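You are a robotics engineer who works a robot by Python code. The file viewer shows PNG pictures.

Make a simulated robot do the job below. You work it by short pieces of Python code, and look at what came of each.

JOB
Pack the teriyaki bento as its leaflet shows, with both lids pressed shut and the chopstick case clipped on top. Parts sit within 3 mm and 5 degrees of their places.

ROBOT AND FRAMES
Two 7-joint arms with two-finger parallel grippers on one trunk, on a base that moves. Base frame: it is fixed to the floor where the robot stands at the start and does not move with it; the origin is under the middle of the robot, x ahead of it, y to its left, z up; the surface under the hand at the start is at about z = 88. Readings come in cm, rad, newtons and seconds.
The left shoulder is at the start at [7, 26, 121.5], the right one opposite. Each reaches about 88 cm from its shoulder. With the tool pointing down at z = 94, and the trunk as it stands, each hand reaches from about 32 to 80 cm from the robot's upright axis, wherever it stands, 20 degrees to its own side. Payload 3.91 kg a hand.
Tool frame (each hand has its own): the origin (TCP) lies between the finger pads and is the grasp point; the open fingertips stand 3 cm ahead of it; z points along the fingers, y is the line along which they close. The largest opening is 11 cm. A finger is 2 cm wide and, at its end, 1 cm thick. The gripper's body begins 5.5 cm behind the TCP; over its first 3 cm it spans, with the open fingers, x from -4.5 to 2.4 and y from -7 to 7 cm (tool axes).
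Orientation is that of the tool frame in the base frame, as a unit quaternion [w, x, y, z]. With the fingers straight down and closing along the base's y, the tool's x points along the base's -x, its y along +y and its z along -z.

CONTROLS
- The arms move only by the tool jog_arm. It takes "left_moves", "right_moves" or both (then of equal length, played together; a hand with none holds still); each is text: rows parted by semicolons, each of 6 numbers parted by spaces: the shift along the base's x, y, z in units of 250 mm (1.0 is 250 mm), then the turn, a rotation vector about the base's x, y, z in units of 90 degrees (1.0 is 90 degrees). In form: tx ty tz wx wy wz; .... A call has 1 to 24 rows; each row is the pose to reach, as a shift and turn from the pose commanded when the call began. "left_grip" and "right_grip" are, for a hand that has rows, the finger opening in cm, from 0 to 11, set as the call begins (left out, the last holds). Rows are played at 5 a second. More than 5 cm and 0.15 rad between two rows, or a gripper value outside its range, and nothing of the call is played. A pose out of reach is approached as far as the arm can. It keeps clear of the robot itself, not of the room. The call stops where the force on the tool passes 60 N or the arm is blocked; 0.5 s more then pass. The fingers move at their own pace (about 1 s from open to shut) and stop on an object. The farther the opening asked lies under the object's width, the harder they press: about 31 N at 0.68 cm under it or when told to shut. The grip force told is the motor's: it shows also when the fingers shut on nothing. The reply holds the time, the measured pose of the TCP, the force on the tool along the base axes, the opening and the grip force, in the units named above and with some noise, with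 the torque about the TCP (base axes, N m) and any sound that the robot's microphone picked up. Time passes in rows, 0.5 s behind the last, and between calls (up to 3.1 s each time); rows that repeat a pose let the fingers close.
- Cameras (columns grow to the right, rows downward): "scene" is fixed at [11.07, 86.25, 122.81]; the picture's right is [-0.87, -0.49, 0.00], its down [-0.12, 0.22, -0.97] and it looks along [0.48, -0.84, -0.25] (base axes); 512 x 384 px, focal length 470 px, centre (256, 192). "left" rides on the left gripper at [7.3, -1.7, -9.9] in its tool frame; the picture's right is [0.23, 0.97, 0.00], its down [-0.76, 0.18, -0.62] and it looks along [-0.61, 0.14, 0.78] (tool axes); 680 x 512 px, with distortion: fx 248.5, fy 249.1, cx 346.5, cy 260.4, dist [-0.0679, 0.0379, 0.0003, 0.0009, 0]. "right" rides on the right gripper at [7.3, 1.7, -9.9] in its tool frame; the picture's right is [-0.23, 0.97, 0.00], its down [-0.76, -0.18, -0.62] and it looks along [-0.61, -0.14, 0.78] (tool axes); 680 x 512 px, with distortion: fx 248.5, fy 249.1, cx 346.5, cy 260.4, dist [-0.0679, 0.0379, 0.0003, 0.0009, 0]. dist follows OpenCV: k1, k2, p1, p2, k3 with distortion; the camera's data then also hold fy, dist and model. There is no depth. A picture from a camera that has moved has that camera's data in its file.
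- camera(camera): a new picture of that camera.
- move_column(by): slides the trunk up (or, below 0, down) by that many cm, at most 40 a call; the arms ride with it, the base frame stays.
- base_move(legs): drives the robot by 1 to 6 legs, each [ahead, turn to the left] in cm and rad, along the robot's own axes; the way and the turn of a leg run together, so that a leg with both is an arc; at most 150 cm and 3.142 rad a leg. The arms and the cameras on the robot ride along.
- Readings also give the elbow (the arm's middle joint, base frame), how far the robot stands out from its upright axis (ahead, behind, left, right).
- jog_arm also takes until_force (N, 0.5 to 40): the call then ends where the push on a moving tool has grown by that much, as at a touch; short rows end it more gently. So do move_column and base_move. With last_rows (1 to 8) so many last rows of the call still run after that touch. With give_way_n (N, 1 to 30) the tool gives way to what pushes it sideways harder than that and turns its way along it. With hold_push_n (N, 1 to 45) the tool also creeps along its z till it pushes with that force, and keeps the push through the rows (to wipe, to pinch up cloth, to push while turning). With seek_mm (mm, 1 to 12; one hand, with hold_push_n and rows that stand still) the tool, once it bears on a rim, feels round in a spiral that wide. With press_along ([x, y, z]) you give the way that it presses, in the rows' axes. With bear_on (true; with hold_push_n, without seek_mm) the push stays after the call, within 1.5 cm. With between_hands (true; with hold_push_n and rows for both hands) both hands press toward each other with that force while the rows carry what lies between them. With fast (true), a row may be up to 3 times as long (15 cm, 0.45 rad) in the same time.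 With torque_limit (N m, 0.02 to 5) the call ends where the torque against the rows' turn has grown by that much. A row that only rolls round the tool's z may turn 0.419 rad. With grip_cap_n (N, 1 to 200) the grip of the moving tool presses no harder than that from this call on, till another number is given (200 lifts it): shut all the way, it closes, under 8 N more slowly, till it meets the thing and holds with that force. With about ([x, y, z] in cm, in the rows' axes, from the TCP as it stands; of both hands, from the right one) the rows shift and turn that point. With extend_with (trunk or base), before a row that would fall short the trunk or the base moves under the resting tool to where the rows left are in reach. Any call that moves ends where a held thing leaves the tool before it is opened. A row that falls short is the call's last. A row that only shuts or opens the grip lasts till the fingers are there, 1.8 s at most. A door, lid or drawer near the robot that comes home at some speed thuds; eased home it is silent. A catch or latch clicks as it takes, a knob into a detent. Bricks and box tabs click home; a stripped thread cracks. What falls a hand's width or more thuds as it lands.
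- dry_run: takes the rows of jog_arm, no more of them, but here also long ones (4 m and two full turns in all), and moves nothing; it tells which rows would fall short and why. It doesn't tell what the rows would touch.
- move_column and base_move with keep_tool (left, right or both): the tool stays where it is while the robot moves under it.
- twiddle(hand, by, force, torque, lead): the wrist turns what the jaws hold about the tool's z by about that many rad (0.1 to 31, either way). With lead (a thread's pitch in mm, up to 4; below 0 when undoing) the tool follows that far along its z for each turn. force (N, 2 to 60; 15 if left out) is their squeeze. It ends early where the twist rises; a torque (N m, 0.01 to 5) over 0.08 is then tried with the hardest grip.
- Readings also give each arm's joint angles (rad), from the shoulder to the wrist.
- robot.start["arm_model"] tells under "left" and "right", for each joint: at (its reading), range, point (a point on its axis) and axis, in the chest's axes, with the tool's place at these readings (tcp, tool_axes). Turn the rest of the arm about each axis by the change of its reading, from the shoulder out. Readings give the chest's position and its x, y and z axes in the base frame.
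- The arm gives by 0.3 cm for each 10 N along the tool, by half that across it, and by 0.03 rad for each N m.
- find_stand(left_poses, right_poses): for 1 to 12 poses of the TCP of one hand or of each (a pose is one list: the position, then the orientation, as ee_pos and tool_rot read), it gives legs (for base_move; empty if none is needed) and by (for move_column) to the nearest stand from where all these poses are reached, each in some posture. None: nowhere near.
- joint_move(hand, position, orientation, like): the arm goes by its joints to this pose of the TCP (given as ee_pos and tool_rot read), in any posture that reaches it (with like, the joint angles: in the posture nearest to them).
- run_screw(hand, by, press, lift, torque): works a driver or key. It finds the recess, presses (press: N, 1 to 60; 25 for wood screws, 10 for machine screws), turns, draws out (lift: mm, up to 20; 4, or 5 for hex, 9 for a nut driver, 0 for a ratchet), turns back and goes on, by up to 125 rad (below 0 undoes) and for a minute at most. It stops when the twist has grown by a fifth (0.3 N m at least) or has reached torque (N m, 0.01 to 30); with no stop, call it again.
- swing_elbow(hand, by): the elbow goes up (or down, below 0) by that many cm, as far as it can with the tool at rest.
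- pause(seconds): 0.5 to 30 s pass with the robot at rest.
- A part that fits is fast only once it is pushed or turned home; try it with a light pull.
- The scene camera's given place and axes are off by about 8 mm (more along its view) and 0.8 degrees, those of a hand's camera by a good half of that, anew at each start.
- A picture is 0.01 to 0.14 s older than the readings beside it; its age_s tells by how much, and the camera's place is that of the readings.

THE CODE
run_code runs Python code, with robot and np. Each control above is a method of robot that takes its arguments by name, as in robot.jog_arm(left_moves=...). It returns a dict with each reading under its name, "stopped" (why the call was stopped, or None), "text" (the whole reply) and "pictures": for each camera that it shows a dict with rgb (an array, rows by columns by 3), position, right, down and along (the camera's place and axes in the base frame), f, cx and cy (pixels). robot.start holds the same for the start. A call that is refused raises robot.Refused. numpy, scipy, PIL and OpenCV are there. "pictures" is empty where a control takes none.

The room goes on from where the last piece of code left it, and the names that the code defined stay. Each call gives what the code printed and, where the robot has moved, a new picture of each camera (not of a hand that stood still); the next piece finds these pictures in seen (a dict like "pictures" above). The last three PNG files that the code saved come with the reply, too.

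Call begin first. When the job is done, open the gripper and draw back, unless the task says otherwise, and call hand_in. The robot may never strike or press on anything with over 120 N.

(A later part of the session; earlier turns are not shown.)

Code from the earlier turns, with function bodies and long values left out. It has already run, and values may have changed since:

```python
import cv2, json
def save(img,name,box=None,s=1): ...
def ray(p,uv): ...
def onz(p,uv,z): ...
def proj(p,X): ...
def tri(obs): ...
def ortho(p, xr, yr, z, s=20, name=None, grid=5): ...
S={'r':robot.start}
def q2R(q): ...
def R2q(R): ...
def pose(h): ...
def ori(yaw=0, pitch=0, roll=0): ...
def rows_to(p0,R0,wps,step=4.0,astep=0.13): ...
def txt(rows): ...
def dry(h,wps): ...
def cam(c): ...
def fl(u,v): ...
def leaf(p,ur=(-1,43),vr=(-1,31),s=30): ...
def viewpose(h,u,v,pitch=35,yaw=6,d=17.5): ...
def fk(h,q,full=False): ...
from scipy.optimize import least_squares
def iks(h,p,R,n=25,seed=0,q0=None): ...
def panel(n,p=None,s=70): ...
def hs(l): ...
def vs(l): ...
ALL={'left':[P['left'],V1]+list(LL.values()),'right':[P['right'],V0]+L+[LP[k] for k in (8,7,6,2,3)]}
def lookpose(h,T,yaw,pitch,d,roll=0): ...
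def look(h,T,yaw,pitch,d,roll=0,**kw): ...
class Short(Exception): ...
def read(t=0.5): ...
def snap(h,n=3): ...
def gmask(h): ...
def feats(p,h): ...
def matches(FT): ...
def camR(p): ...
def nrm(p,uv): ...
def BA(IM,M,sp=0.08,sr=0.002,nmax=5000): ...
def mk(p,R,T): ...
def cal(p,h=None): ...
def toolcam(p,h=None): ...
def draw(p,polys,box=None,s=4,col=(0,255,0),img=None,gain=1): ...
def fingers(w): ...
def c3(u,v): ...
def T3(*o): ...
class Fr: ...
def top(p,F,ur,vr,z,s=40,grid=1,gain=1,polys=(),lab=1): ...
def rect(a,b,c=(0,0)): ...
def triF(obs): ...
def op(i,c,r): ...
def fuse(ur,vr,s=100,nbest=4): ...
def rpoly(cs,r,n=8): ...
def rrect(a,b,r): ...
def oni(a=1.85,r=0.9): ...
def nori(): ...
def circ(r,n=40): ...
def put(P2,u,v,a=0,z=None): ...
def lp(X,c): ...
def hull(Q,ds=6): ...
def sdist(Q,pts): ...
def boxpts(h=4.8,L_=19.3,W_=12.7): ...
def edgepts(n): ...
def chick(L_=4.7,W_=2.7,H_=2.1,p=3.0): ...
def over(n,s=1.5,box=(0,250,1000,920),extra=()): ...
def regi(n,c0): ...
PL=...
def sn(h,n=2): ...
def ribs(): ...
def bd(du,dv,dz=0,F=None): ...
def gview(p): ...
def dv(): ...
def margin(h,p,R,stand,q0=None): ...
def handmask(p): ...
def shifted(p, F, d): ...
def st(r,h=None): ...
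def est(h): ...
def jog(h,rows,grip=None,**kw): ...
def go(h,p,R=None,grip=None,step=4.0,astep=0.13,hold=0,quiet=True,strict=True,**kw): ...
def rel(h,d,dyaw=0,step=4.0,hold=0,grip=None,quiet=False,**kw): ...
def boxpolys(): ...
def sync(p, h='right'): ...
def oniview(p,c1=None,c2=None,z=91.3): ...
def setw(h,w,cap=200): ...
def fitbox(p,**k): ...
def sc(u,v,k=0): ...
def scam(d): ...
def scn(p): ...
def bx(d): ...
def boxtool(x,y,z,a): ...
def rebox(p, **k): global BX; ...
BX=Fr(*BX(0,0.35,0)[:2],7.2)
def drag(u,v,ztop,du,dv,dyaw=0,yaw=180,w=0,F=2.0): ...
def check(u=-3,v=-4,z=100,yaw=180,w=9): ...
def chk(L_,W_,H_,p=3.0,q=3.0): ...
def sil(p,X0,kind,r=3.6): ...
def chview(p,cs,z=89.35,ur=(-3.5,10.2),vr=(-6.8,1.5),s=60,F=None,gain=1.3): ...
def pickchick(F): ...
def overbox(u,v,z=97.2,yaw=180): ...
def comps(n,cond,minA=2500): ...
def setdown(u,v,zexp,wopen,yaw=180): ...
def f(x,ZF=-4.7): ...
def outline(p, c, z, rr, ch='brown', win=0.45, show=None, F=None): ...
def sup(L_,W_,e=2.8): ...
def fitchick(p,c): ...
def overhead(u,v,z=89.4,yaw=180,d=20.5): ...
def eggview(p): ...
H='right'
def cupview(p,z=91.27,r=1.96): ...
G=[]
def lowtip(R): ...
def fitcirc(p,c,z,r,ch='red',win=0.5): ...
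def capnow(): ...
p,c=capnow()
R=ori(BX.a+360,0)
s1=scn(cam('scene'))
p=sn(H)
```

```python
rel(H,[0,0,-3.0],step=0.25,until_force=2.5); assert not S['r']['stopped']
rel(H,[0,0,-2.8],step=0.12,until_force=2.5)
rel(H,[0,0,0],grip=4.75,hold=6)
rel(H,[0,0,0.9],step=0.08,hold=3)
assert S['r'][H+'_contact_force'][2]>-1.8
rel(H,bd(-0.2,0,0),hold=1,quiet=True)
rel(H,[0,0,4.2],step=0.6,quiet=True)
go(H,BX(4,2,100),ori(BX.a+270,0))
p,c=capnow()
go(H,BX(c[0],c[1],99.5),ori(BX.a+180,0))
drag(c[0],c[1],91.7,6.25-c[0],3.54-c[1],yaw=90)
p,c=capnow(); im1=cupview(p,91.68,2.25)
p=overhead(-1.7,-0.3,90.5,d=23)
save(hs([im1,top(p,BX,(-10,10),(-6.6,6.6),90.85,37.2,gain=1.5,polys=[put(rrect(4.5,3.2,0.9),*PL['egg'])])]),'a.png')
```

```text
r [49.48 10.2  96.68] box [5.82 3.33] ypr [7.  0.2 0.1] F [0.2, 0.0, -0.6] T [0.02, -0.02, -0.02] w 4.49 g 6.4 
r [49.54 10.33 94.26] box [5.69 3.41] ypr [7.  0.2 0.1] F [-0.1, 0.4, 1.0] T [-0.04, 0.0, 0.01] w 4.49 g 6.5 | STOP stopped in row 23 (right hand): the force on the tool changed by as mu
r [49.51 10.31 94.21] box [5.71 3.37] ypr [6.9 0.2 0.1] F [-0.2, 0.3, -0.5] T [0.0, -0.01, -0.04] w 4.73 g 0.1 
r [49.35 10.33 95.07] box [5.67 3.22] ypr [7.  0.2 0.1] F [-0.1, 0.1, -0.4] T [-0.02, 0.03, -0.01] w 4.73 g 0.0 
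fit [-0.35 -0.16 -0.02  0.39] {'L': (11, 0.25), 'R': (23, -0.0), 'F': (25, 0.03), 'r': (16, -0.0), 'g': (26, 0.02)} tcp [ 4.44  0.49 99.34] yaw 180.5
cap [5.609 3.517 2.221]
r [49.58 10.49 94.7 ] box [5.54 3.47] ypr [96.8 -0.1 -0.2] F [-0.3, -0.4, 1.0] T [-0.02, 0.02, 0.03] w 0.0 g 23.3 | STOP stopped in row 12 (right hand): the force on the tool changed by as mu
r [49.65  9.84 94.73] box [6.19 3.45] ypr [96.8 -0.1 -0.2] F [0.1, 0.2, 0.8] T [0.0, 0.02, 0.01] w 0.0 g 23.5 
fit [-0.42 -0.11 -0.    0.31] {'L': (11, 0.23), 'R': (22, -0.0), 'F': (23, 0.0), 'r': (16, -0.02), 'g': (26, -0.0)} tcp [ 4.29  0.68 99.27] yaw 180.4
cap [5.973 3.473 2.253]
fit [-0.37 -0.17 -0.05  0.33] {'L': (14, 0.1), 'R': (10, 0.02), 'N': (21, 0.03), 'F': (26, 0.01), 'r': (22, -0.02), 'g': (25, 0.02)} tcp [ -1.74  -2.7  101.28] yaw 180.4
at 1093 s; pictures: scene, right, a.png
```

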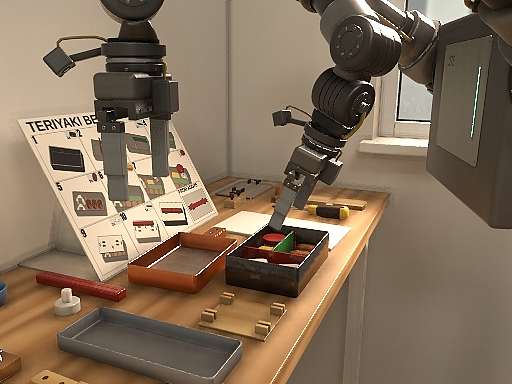

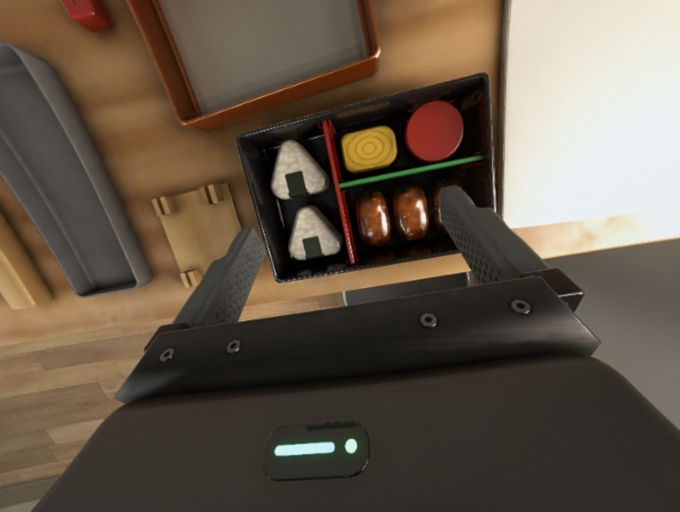

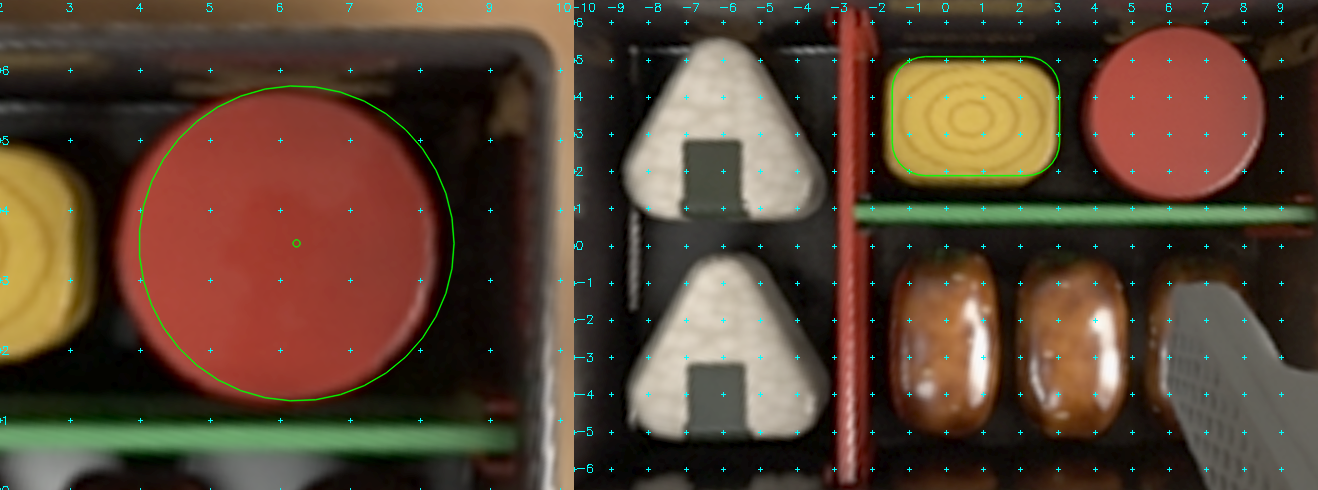

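```python
print(rebox(cal(ALL['right'][-1]),sig=(1,1,0.035,2)),BX)
go(H,BX(6,3.5,100),ori(BX.a+180,0))
drag(5.97,3.47,91.7,0.3,0.07,yaw=90,F=2.5)
p,c=capnow()
def fitrr(p,c,z,shape,ch,win=0.4):
    Q=outline(p,(c[0],c[1],0),z,shape[:-1],ch,win)
    s=least_squares(lambda x:(sdist(put(shape,*x[:3]),Q)-x[3])/0.04,[c[0],c[1],0,0],loss='cauchy',x_scale=[.1,.1,2,.1]); return s.x
def survey():
    o=[]
    for k in('egg','o1','o2','c1','c2','c3'):
        u,v=PL[k]; p=overhead(u-1.7,v-0.2,{'e':90.5,'o':90.8,'c':89.4}[k[0]])
        if k=='egg': x_=fitrr(p,PL[k],90.4,rrect(4.6,3.3,0.9),'yellow'); im=top(p,BX,(u-3,u+3),(v-3,v+3.3),90.85,45,polys=[put(rrect(4.5,3.2,0.9),u,v)])
        elif k[0]=='o': x_=fitrr(p,PL[k],90.6,oni(),'lum',0.45); im=top(p,BX,(u-3,u+3),(v-3,v+3.3),91.25,45,polys=[put(oni(),u,v),put(nori(),u,v)])
        else: x_,im=fitchick(p,PL[k]); im=chview(p,[PL[k]],89.42,(u-2,u+2),(v-3,v+3.3),45,gain=1.9)
        print('   ',k,'off',np.round(x_[:2]-PL[k],2),'rot %.1f'%x_[2],np.round(x_[3:],2)); o.append(im)
    save(hs(o),'a.png')
survey()
```

```text
[-0.373 -0.168 -0.045  0.404] Fr(45.667,15.209,6.69)
r [49.8   9.82 94.65] box [5.83 3.48] ypr [96.6 -0.3  0. ] F [0.3, 0.7, 0.4] T [0.03, -0.04, -0.04] w 0.04 g 19.1 | STOP stopped in row 15 (right hand): the force on the tool changed by as mu
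r [49.9   9.56 94.78] box [6.1  3.55] ypr [96.6 -0.2  0. ] F [0.5, 0.2, 2.4] T [0.04, 0.02, 0.02] w 0.04 g 19.3 
fit [ 0.12  0.09 -0.01  0.01] {'L': (11, 0.23), 'R': (22, -0.0), 'F': (24, 0.01), 'r': (15, -0.02), 'g': (26, 0.02)} tcp [ 4.71  0.73 99.31] yaw 180.2
cap [6.328 3.488 2.246]
fit [-0.04  0.05 -0.02  0.08] {'L': (8, 0.15), 'R': (8, -0.0), 'F': (22, 0.02), 'r': (22, 0.0), 'g': (18, 0.03)} tcp [-0.65  0.86 98.81] yaw 180.4
    egg off [-0.18 -0.11] rot -0.2 [-0.01]
fit [-0.05  0.04 -0.03  0.07] {'L': (23, 0.02), 'F': (26, 0.02), 'r': (22, 0.1), 'g': (14, 0.03)} tcp [-7.52  0.18 99.11] yaw 180.2
    o1 off [-0.1  -0.05] rot 0.3 [0.18]
fit [-0.01  0.1  -0.04 -0.01] {'L': (23, 0.02), 'N': (16, 0.02), 'F': (11, 0.05), 'r': (22, 0.1), 'g': (26, -0.0)} tcp [-7.51 -5.76 99.02] yaw 180.1
    o2 off [ 0.03 -0.02] rot 0.4 [0.17]
fit [-0.06 -0.03 -0.03  0.01] {'L': (17, 0.13), 'R': (8, -0.02), 'N': (17, 0.02), 'F': (16, 0.05), 'r': (22, -0.02), 'g': (26, -0.0)} tcp [-1.6  -5.42 97.67] yaw 179.7
    c1 off [-0.01  0.03] rot 0.0 [5.39 3.16]
fit [-0.15  0.06 -0.05  0.04] {'L': (17, 0.2), 'R': (18, -0.0), 'N': (17, 0.05), 'F': (22, 0.05), 'r': (22, -0.02), 'g': (26, -0.0)} tcp [ 2.03 -5.6  98.03] yaw 180.2
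    c2 off [-0.02 -0.02] rot 0.6 [5.4  3.14]
fit [ 0.04 -0.02 -0.04  0.09] {'L': (23, 0.14), 'R': (23, 0.0), 'N': (14, 0.0), 'F': (24, 0.02), 'r': (17, -0.08), 'g': (26, -0.03)} tcp [ 5.49 -5.59 97.79] yaw 180.3
    c3 off [ 0.02 -0.07] rot 0.2 [5.1  3.07]
at 1138 s; pictures: scene, right, a.png
```

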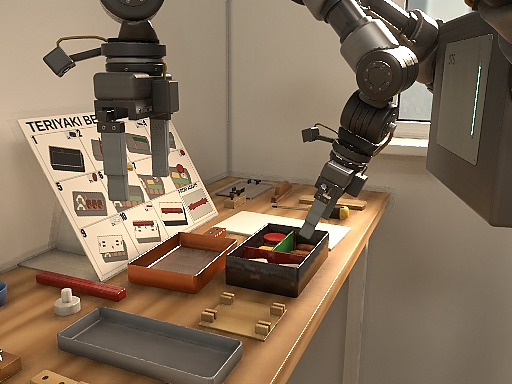

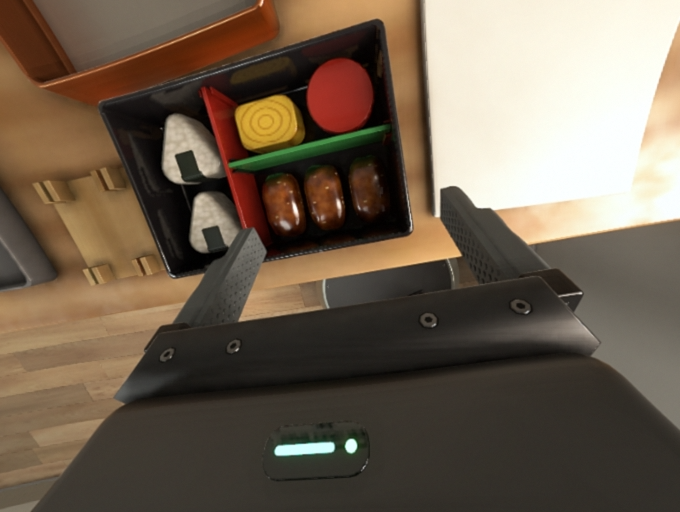

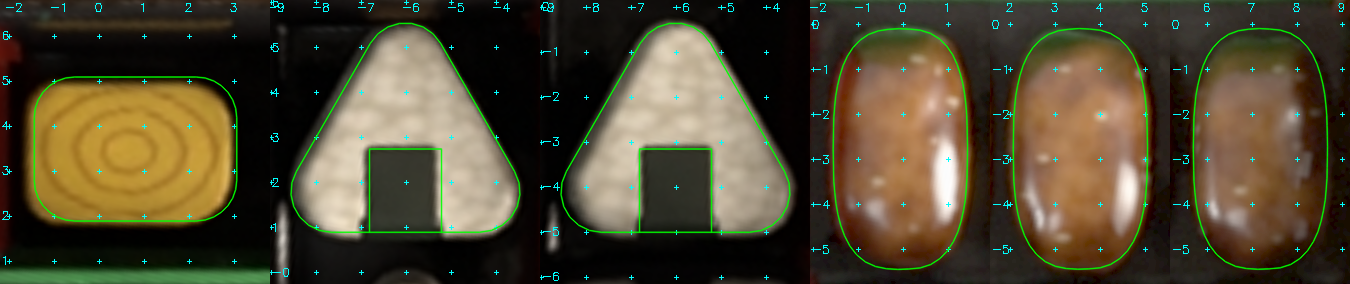

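```python
go(H,BX(1,2,100),ori(BX.a+180,0))
drag(0.62,3.4,90.87,0.19,0.11,yaw=90,F=2.5)
drag(6.33,3.49,91.7,-0.1,0.05,yaw=90,F=2.5)
p,c=capnow()
u,v=PL['egg']; p=overhead(u-1.7,v-0.2,90.5); x_=fitrr(p,PL['egg'],90.4,rrect(4.6,3.3,0.9),'yellow'); print(x_[:2]-PL['egg'],x_[2:])
save(eggview(p),'a.png')
```

```text
r [48.91 14.88 93.94] box [0.7  3.18] ypr [96.8  0.2 -0.3] F [-0.3, 0.0, 0.6] T [0.01, 0.01, 0.0] w 0.02 g 9.4 | STOP stopped in row 11 (right hand): the force on the tool changed by as mu
r [48.94 14.76 93.88] box [0.83 3.2 ] ypr [96.8  0.2 -0.2] F [0.1, 0.8, 2.7] T [-0.01, 0.01, 0.0] w 0.02 g 9.6 
r [49.73  9.41 94.66] box [6.23 3.36] ypr [96.8 -0.1  0.2] F [0.3, -0.3, 0.8] T [0.03, -0.03, 0.01] w 0.02 g 9.1 | STOP stopped in row 13 (right hand): the force on the tool changed by as mu
r [49.52  9.49 94.66] box [6.13 3.16] ypr [96.8 -0.2  0.2] F [-0.9, -1.0, 2.9] T [0.01, 0.0, 0.0] w 0.02 g 9.1 
fit [-0.05  0.06 -0.02  0.01] {'L': (11, 0.23), 'R': (22, -0.0), 'F': (22, 0.02), 'r': (15, -0.0), 'g': (26, 0.02)} tcp [ 4.74  0.77 99.26] yaw 179.9
cap [6.239 3.507 2.246]
fit [-0.09  0.08 -0.02  0.09] {'L': (9, 0.17), 'R': (9, 0.0), 'F': (26, 0.02), 'r': (22, -0.0), 'g': (17, 0.02)} tcp [-0.99  0.82 98.79] yaw 179.9
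[-0.022 -0.051] [ 0.286 -0.015]
at 1179 s; pictures: scene, right, a.png
```

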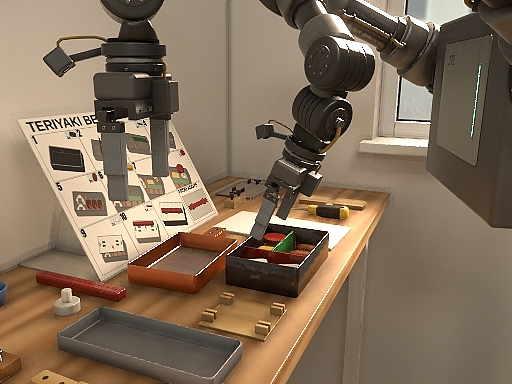

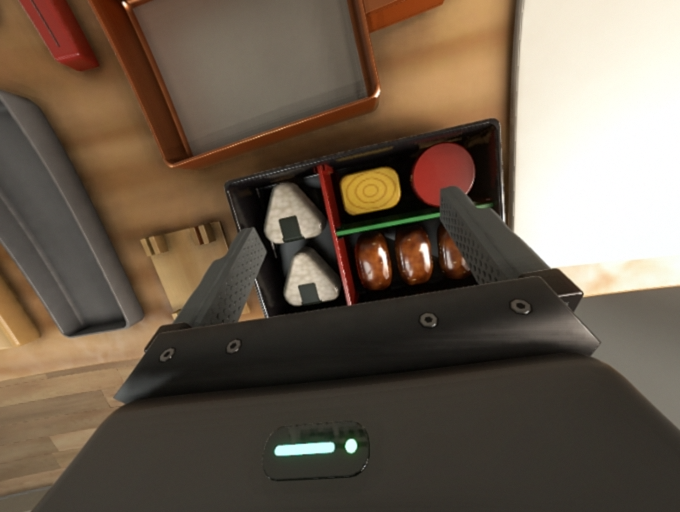

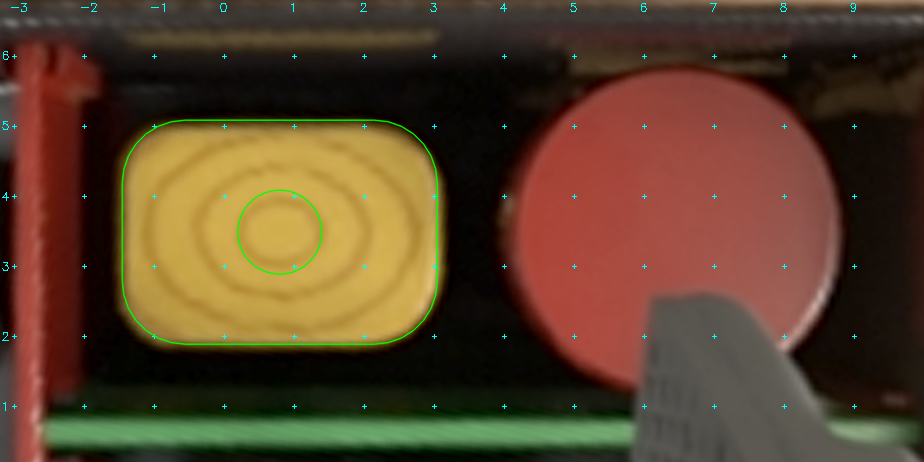

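```python
go(H,[56,0,106],ori(187,0)); go(H,[72,-24,104],ori(187,-15))
G2=[G[1]]
go(H,[78,-27,101],ori(140,0))
G2.append(cal(look(H,[81,-30,89],97,-8,24,quiet=True)))
G2.append(cal(look(H,[80.5,-25,89],97,0,21,quiet=True)))
go(H,[76,-28,102],ori(187,-10))
G2.append(cal(look(H,[81.2,-31,89],277,-8,24,quiet=True)))
LD=Fr(81.2,-31.6,6.9)
for g in G2: print(LD.inv(g['position']))
o=[top(g,LD,(-11,11),(-7.5,7.5),89,33,gain=1.5) for g in G2]
save(vs([hs(o[:2]),hs(o[2:])]),'a.png')
```

```text
[  0.708  -2.836 114.759]
[  4.975  -2.035 112.121]
[  1.822  -1.772 108.512]
[ -7.206   2.188 112.262]
at 1199 s; pictures: scene, right, a.png
```

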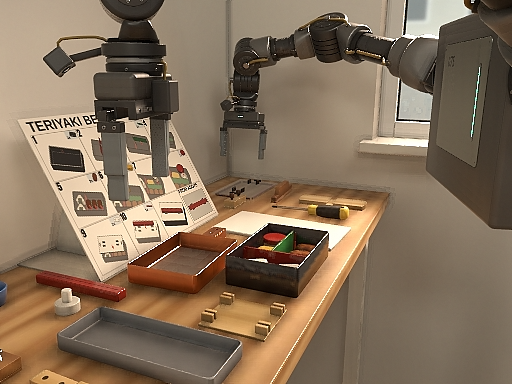

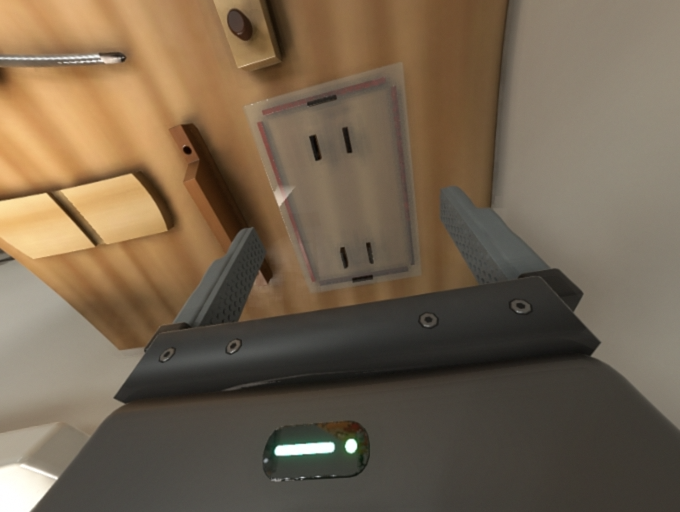

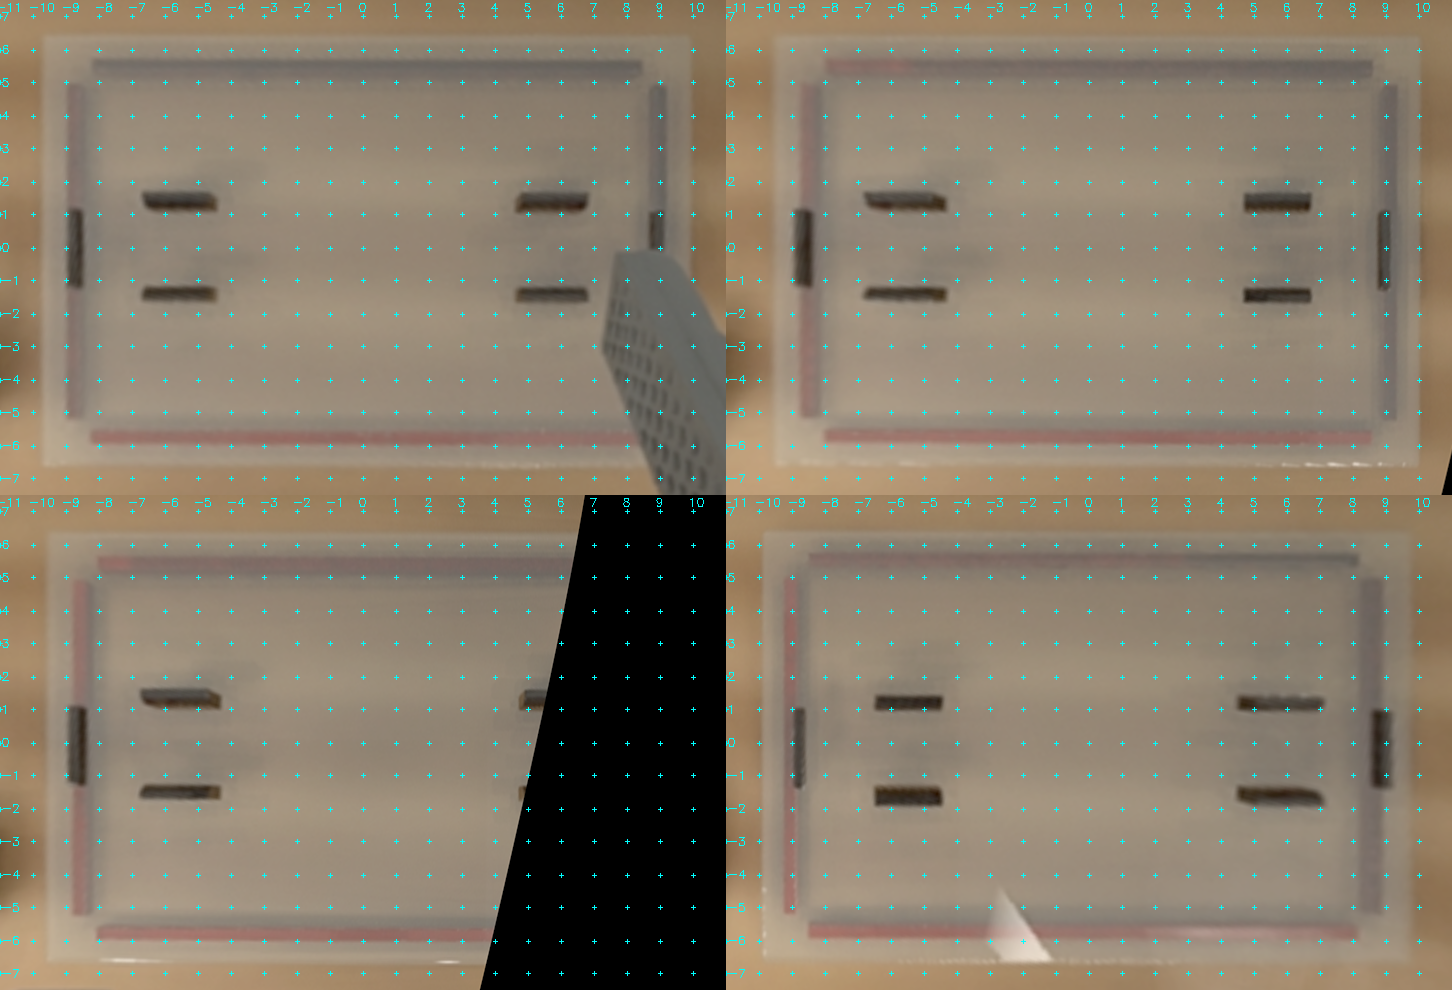

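```python
LD=Fr(*LD(0.05,-0.12,0)[:2],6.9)
def lidpolys(): return [rect(19.6,13.0)]
def clippolys(): return [rect(2.05,0.3,(a*5.62,b*1.36)) for a in(1,-1) for b in(1,-1)]
go(H,[76,-27,101],ori(187,-8)); R=ori(96.9,0)
go(H,LD(-5.62,0,99),R,grip=4.6)
go(H,LD(-5.62,0,94),R,hold=2,step=1.5)
p=sn(H); print(LD.inv(p['tp'])); im=top(p,LD,(-10.5,3),(-7,7),89.7,45,gain=1.5,polys=clippolys())
rel(H,[0,0,-2.6],step=0.12,until_force=2.5)
rel(H,[0,0,0.15],hold=2)
save(im,'a.png')
```

```text
[-5.629  0.159 93.864]
r [ 80.39 -26.11  91.95] box [45.08 29.67] ypr [96.8  0.2 -0. ] F [0.7, 0.6, -0.3] T [0.02, 0.01, 0.0] w 4.58 g 0.0 | STOP stopped in row 20 (right hand): the force on the tool changed by as mu
r [ 80.28 -26.12  92.1 ] box [45.08 29.56] ypr [96.8  0.1 -0.1] F [0.5, -0.3, 0.3] T [0.01, 0.01, 0.02] w 4.58 g 0.1
at 1213 s; pictures: scene, right, a.png
```

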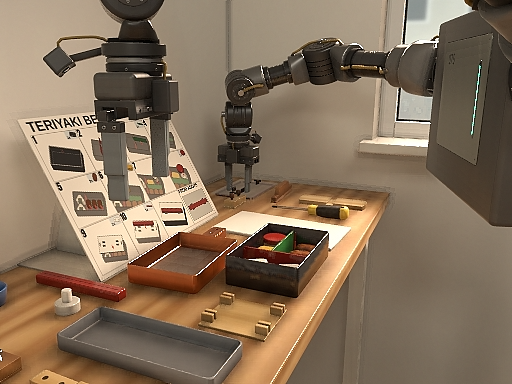

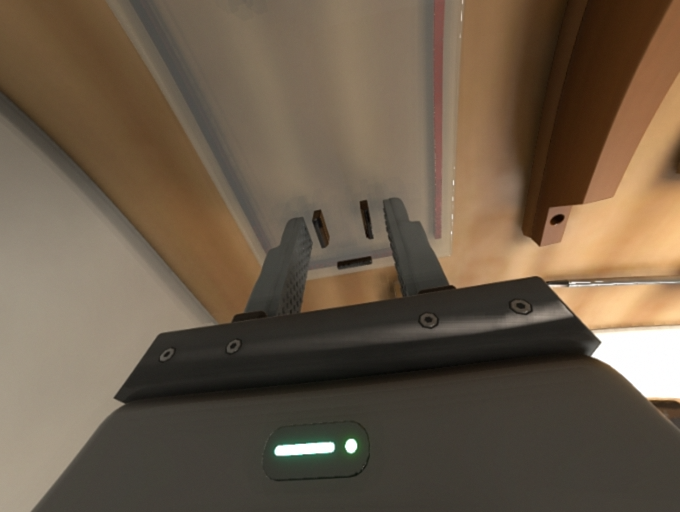

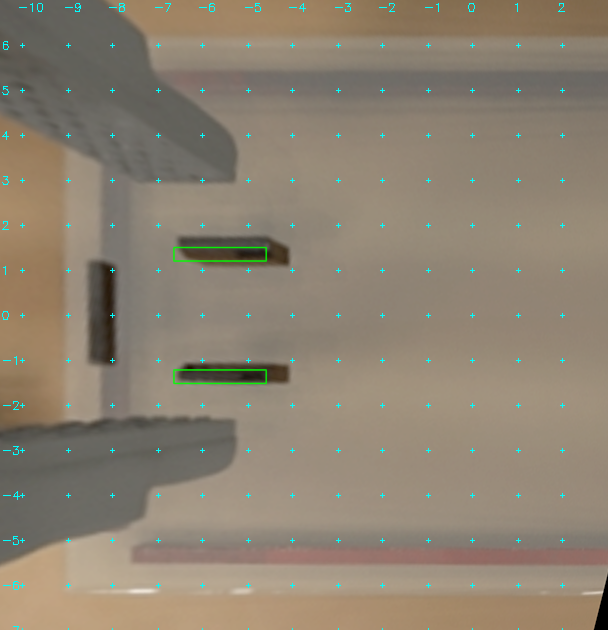

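```python
rel(H,[0,0,0],grip=0,hold=9,grip_cap_n=25)
p0_=sn(H)
rel(H,[0,0,3],step=0.3,hold=3)
st(read(1.5),H)
p1_=sn(H)
save(hs([p0_['rgb'][:300,120:520],p1_['rgb'][:300,120:520]]),'a.png',None,1.6)
```

```text
r [ 80.33 -26.17  92.  ] box [45.14 29.61] ypr [96.8  0.3 -0. ] F [0.2, -0.7, 0.6] T [0.16, -0.08, -0.01] w 3.14 g 23.3 
r [ 80.32 -26.1   94.99] box [45.06 29.6 ] ypr [96.8  0.2  0.1] F [0.8, -0.6, -1.2] T [0.04, 0.05, 0.01] w 3.14 g 23.5 
r [ 80.34 -26.1   95.02] box [45.07 29.62] ypr [96.8  0.2  0.1] F [1.3, 0.3, -1.2] T [0.08, -0.02, 0.01] w 3.14 g 23.9
at 1222 s; pictures: scene, right, a.png
```

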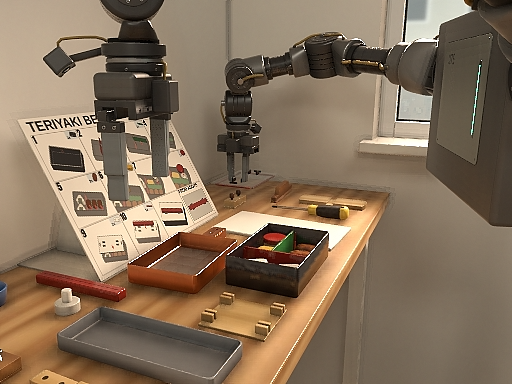

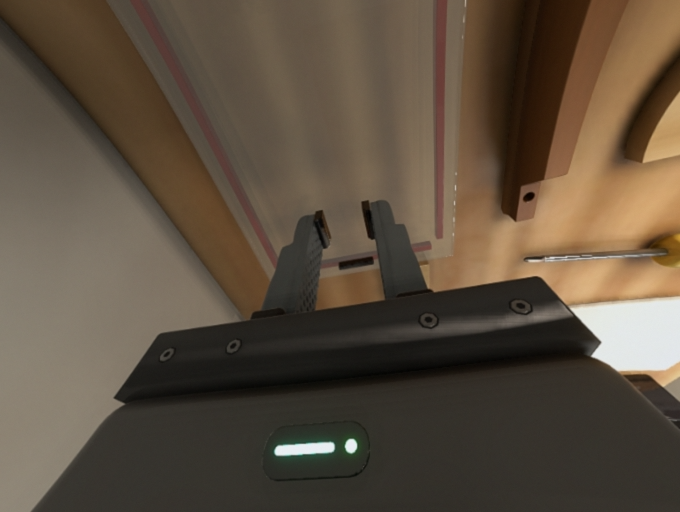

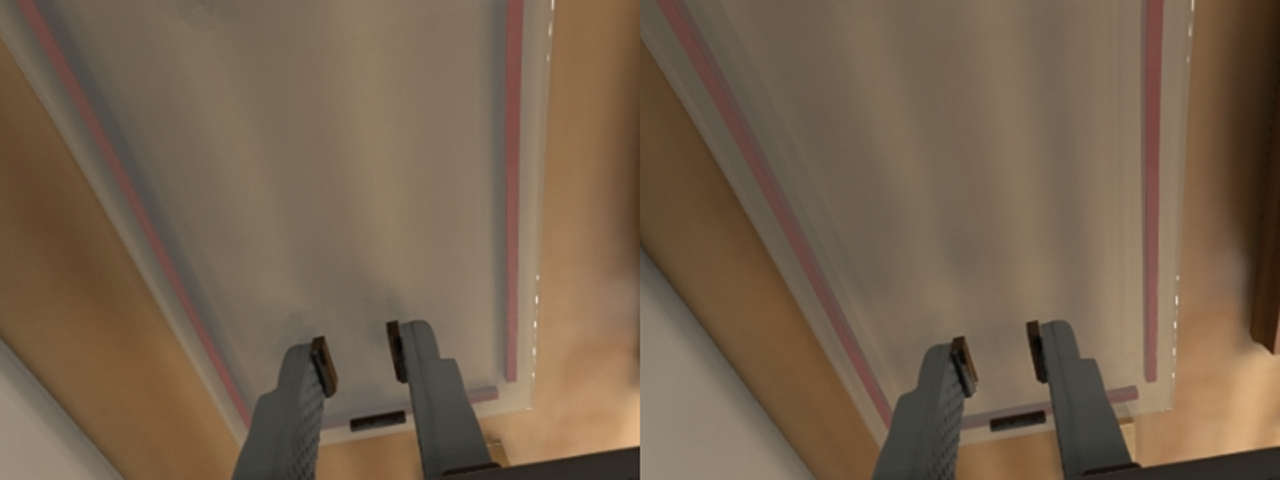

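```python
R=ori(96.9,0)
go(H,[78,-25,101],R,step=1.2)
go(H,[58,-12,101],R,step=1.8)
R=ori(BX.a+90,0)
go(H,BX(-5.62,0,101),R,step=1.8)
go(H,BX(-5.62,0,98.6),R,step=0.6,hold=2,quiet=False)
p=fitbox(sn(H,3)); t=BX.inv(p['tp']); pl1=p
zl=t[2]-3.12
save(hs([top(p,BX,(-11,4),(-7.5,7.5),92.96,48,gain=1.3,polys=boxpolys()),top(p,BX,(-11,4),(-7.5,7.5),zl,48,gain=1.3,polys=lidpolys())]),'a.png')
```

```text
r [45.16 20.89 98.65] box [-5.7   0.16] ypr [96.8 -0.1 -0.1] F [-0.5, -0.7, -0.6] T [0.06, 0.01, -0.01] w 3.14 g 23.2 
fit [-0.12 -0.05 -0.03 -0.13] {'N': (11, 0.04), 'F': (19, 0.15), 'r': (22, 0.0), 'g': (16, 0.0)} tcp [-5.78  0.17 98.51] yaw 90.0
at 1234 s; pictures: scene, right, a.png
```

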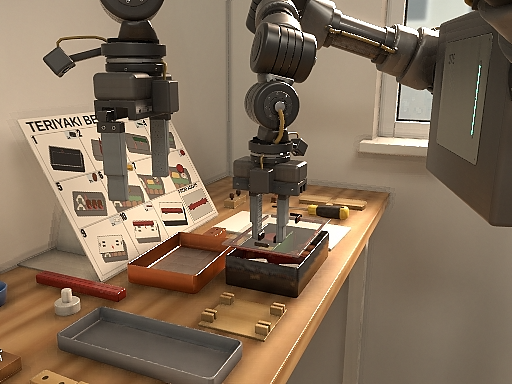

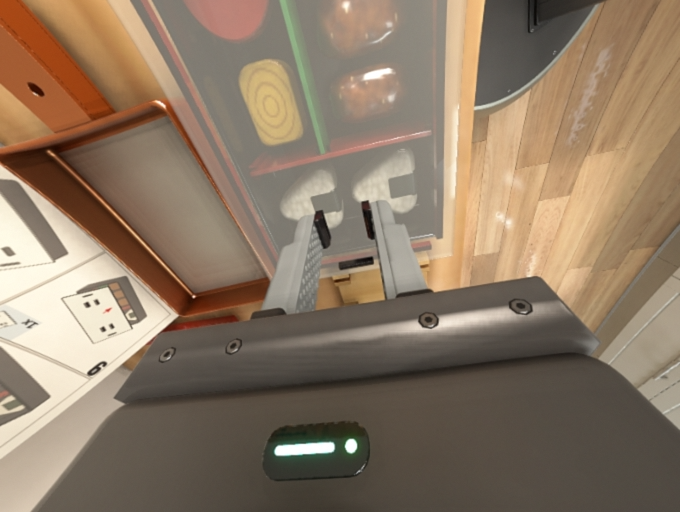

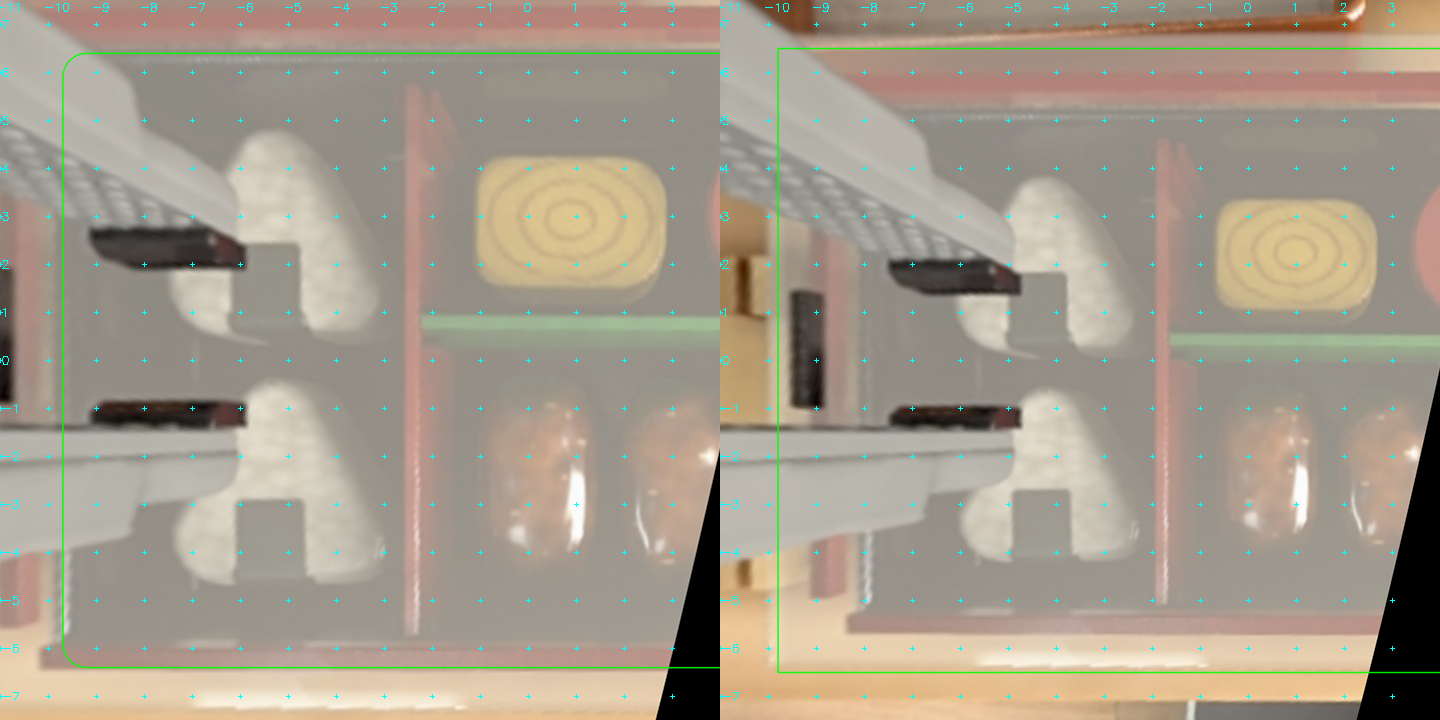

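```python
rel(H,bd(0.08,-0.18,0),hold=2,quiet=True)
rel(H,[0,0,-1.2],step=0.1,until_force=2.5)
p=fitbox(sn(H,3)); t=BX.inv(p['tp'])
zl=t[2]-3.0
s1=scn(cam('scene'))
im=draw(s1,[BX(put(rect(19.6,13),0,0,0,zl))],(205,205,345,305),7.2)
save(hs([top(p,BX,(-11,4),(-7.5,7.5),zl,48,gain=1.0,polys=lidpolys()),im]),'a.png')
```

```text
r [44.93 20.72 97.38] box [-5.56 -0.09] ypr [96.8 -0.1 -0.1] F [0.4, 1.1, -0.8] T [0.06, 0.03, -0.04] w 3.14 g 23.3 
fit [-0.15  0.12 -0.01 -0.04] {'N': (17, 0.0), 'F': (6, 0.23), 'r': (22, -0.0), 'g': (16, 0.0)} tcp [-5.64  0.05 97.26] yaw 90.1
at 1239 s; pictures: scene, right, a.png
```

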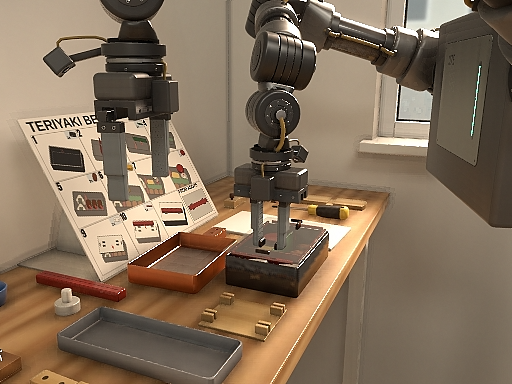

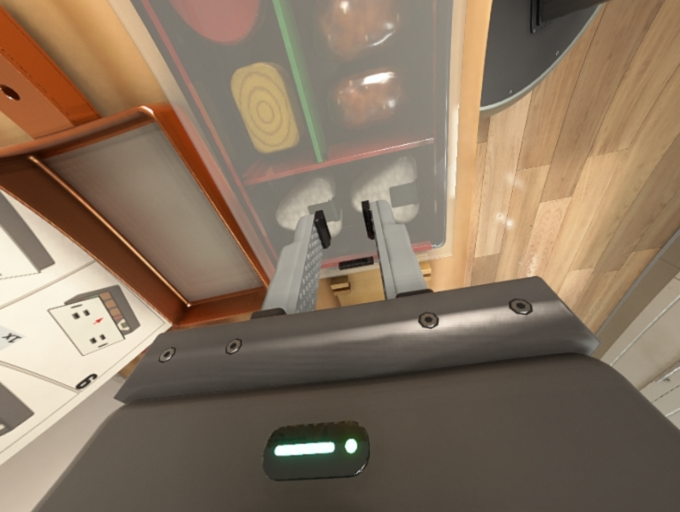

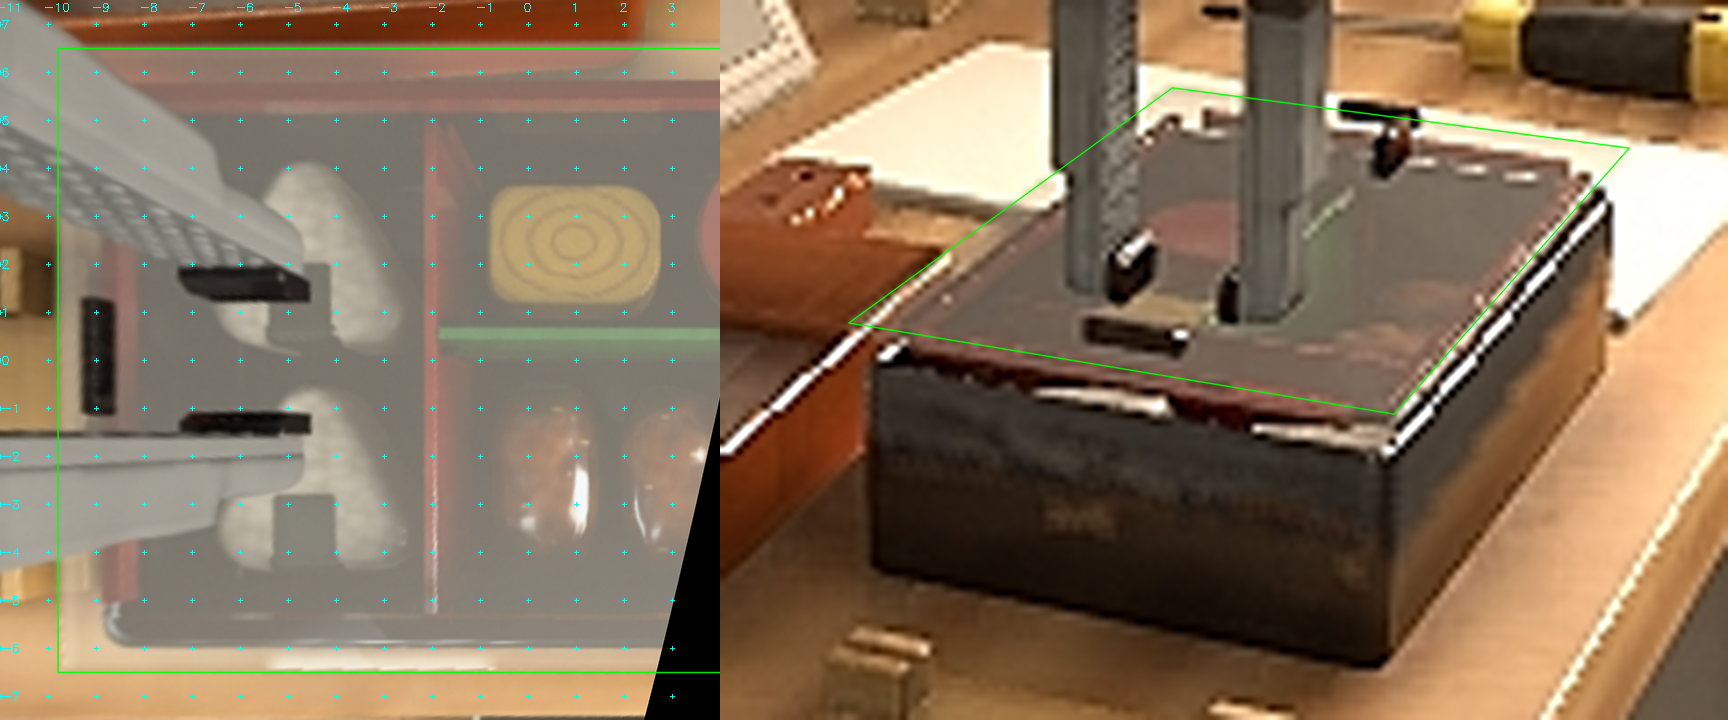

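```python
rel(H,bd(-0.04,-0.06,0),hold=2,quiet=True)
rel(H,[0,0,-1.4],step=0.06,until_force=4)
st(read(1.0),H)
p=fitbox(sn(H,3)); t=BX.inv(p['tp'])
s1=scn(cam('scene'))
im=draw(s1,[],(205,205,345,305),6)
save(hs([top(p,BX,(-11,4),(-7.5,7.5),t[2]-3.0,40,gain=1.0,polys=lidpolys()),im]),'a.png')
```

```text
r [44.78 20.74 96.7 ] box [-5.6  -0.24] ypr [96.8 -0.2  0. ] F [0.2, 0.4, -0.2] T [0.1, 0.12, 0.02] w 3.14 g 23.8 | STOP stopped in row 14 (right hand): the force on the tool changed by as mu
r [44.78 20.74 96.7 ] box [-5.6  -0.24] ypr [96.8 -0.2  0. ] F [-1.4, -0.5, 0.4] T [0.13, 0.07, 0.01] w 3.14 g 23.4 
fit [-0.2   0.16 -0.03 -0.13] {'N': (11, 0.05), 'F': (16, 0.1), 'r': (22, -0.0), 'g': (15, -0.0)} tcp [-5.74 -0.   96.63] yaw 90.0
at 1246 s; pictures: scene, right, a.png
```

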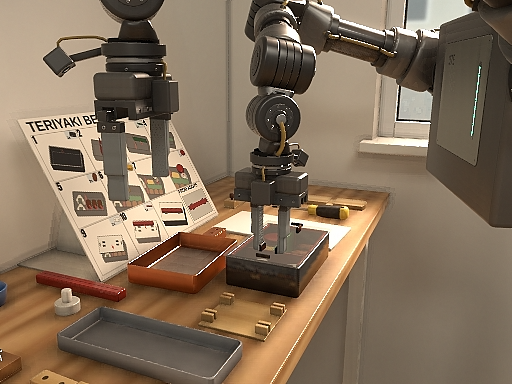

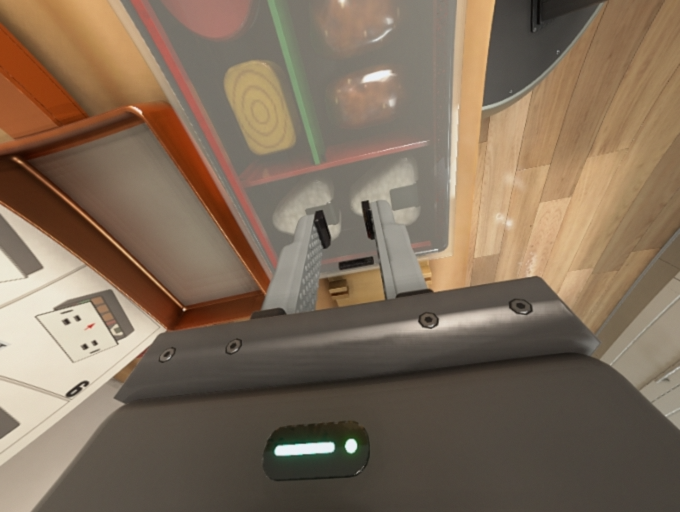

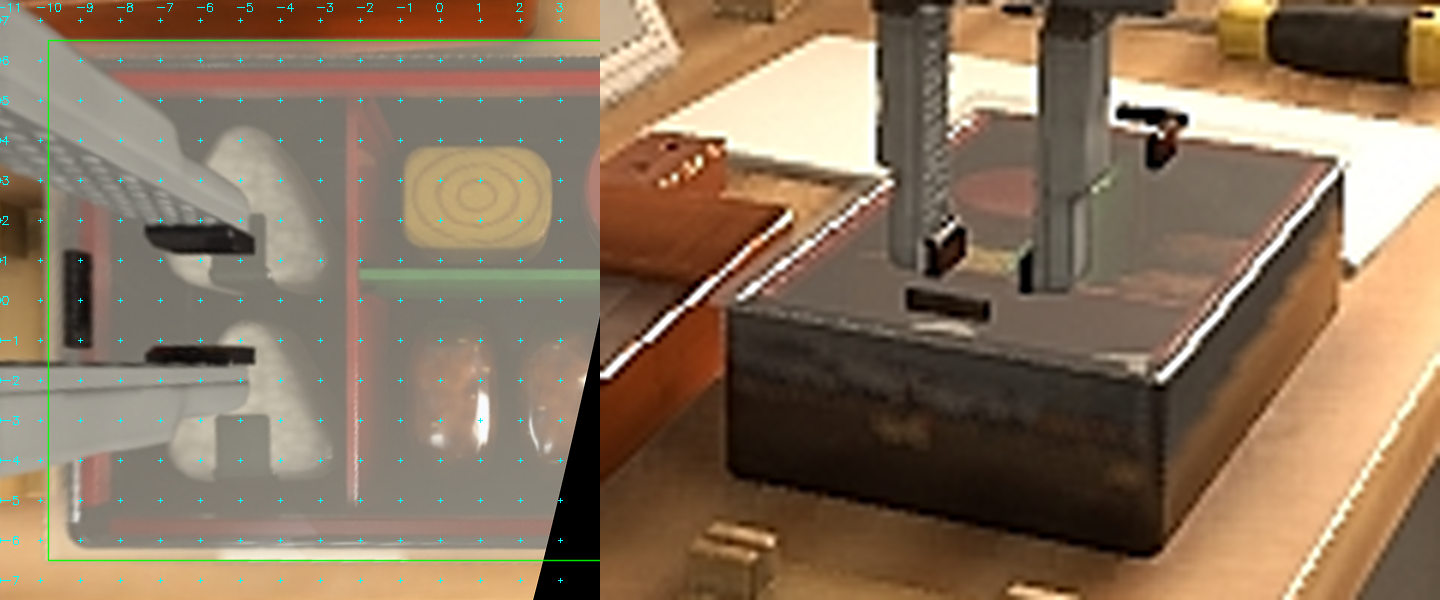

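```python
rel(H,[0,0,0],grip=4.6,hold=6)
rel(H,[0,0,1.6],step=0.3,hold=1)
assert S['r'][H+'_contact_force'][2]>-1.8
rel(H,[0,0,3],step=1,quiet=True)
go(H,BX(-2,-2,102),ori(BX.a+180,0),grip=11,grip_cap_n=200)
p=overhead(-1.7,0.5,93.0,d=24)
save(top(p,BX,(-11,11),(-7.5,7.5),93.5,45,gain=1.0,polys=lidpolys()+clippolys()),'a.png')
```

```text
r [44.85 20.66 96.79] box [-5.51 -0.18] ypr [96.9 -0.   0. ] F [0.0, -0.3, 0.4] T [-0.03, -0.01, -0.02] w 4.63 g 0.0 
  >> heard: snap
r [44.89 20.65 98.35] box [-5.49 -0.14] ypr [96.8 -0.1 -0.1] F [-0.5, -0.1, -0.3] T [-0.03, 0.02, -0.02] w 4.63 g 0.1 
fit [-0.02  0.13 -0.01 -0.33] {'L': (3, 0.15), 'R': (10, -0.03), 'N': (23, 0.05), 'F': (5, 0.05), 'r': (21, -0.0), 'g': (17, -0.02)} tcp [ -1.32  -1.88 104.85] yaw 179.6
at 1256 s; pictures: scene, right, a.png
```

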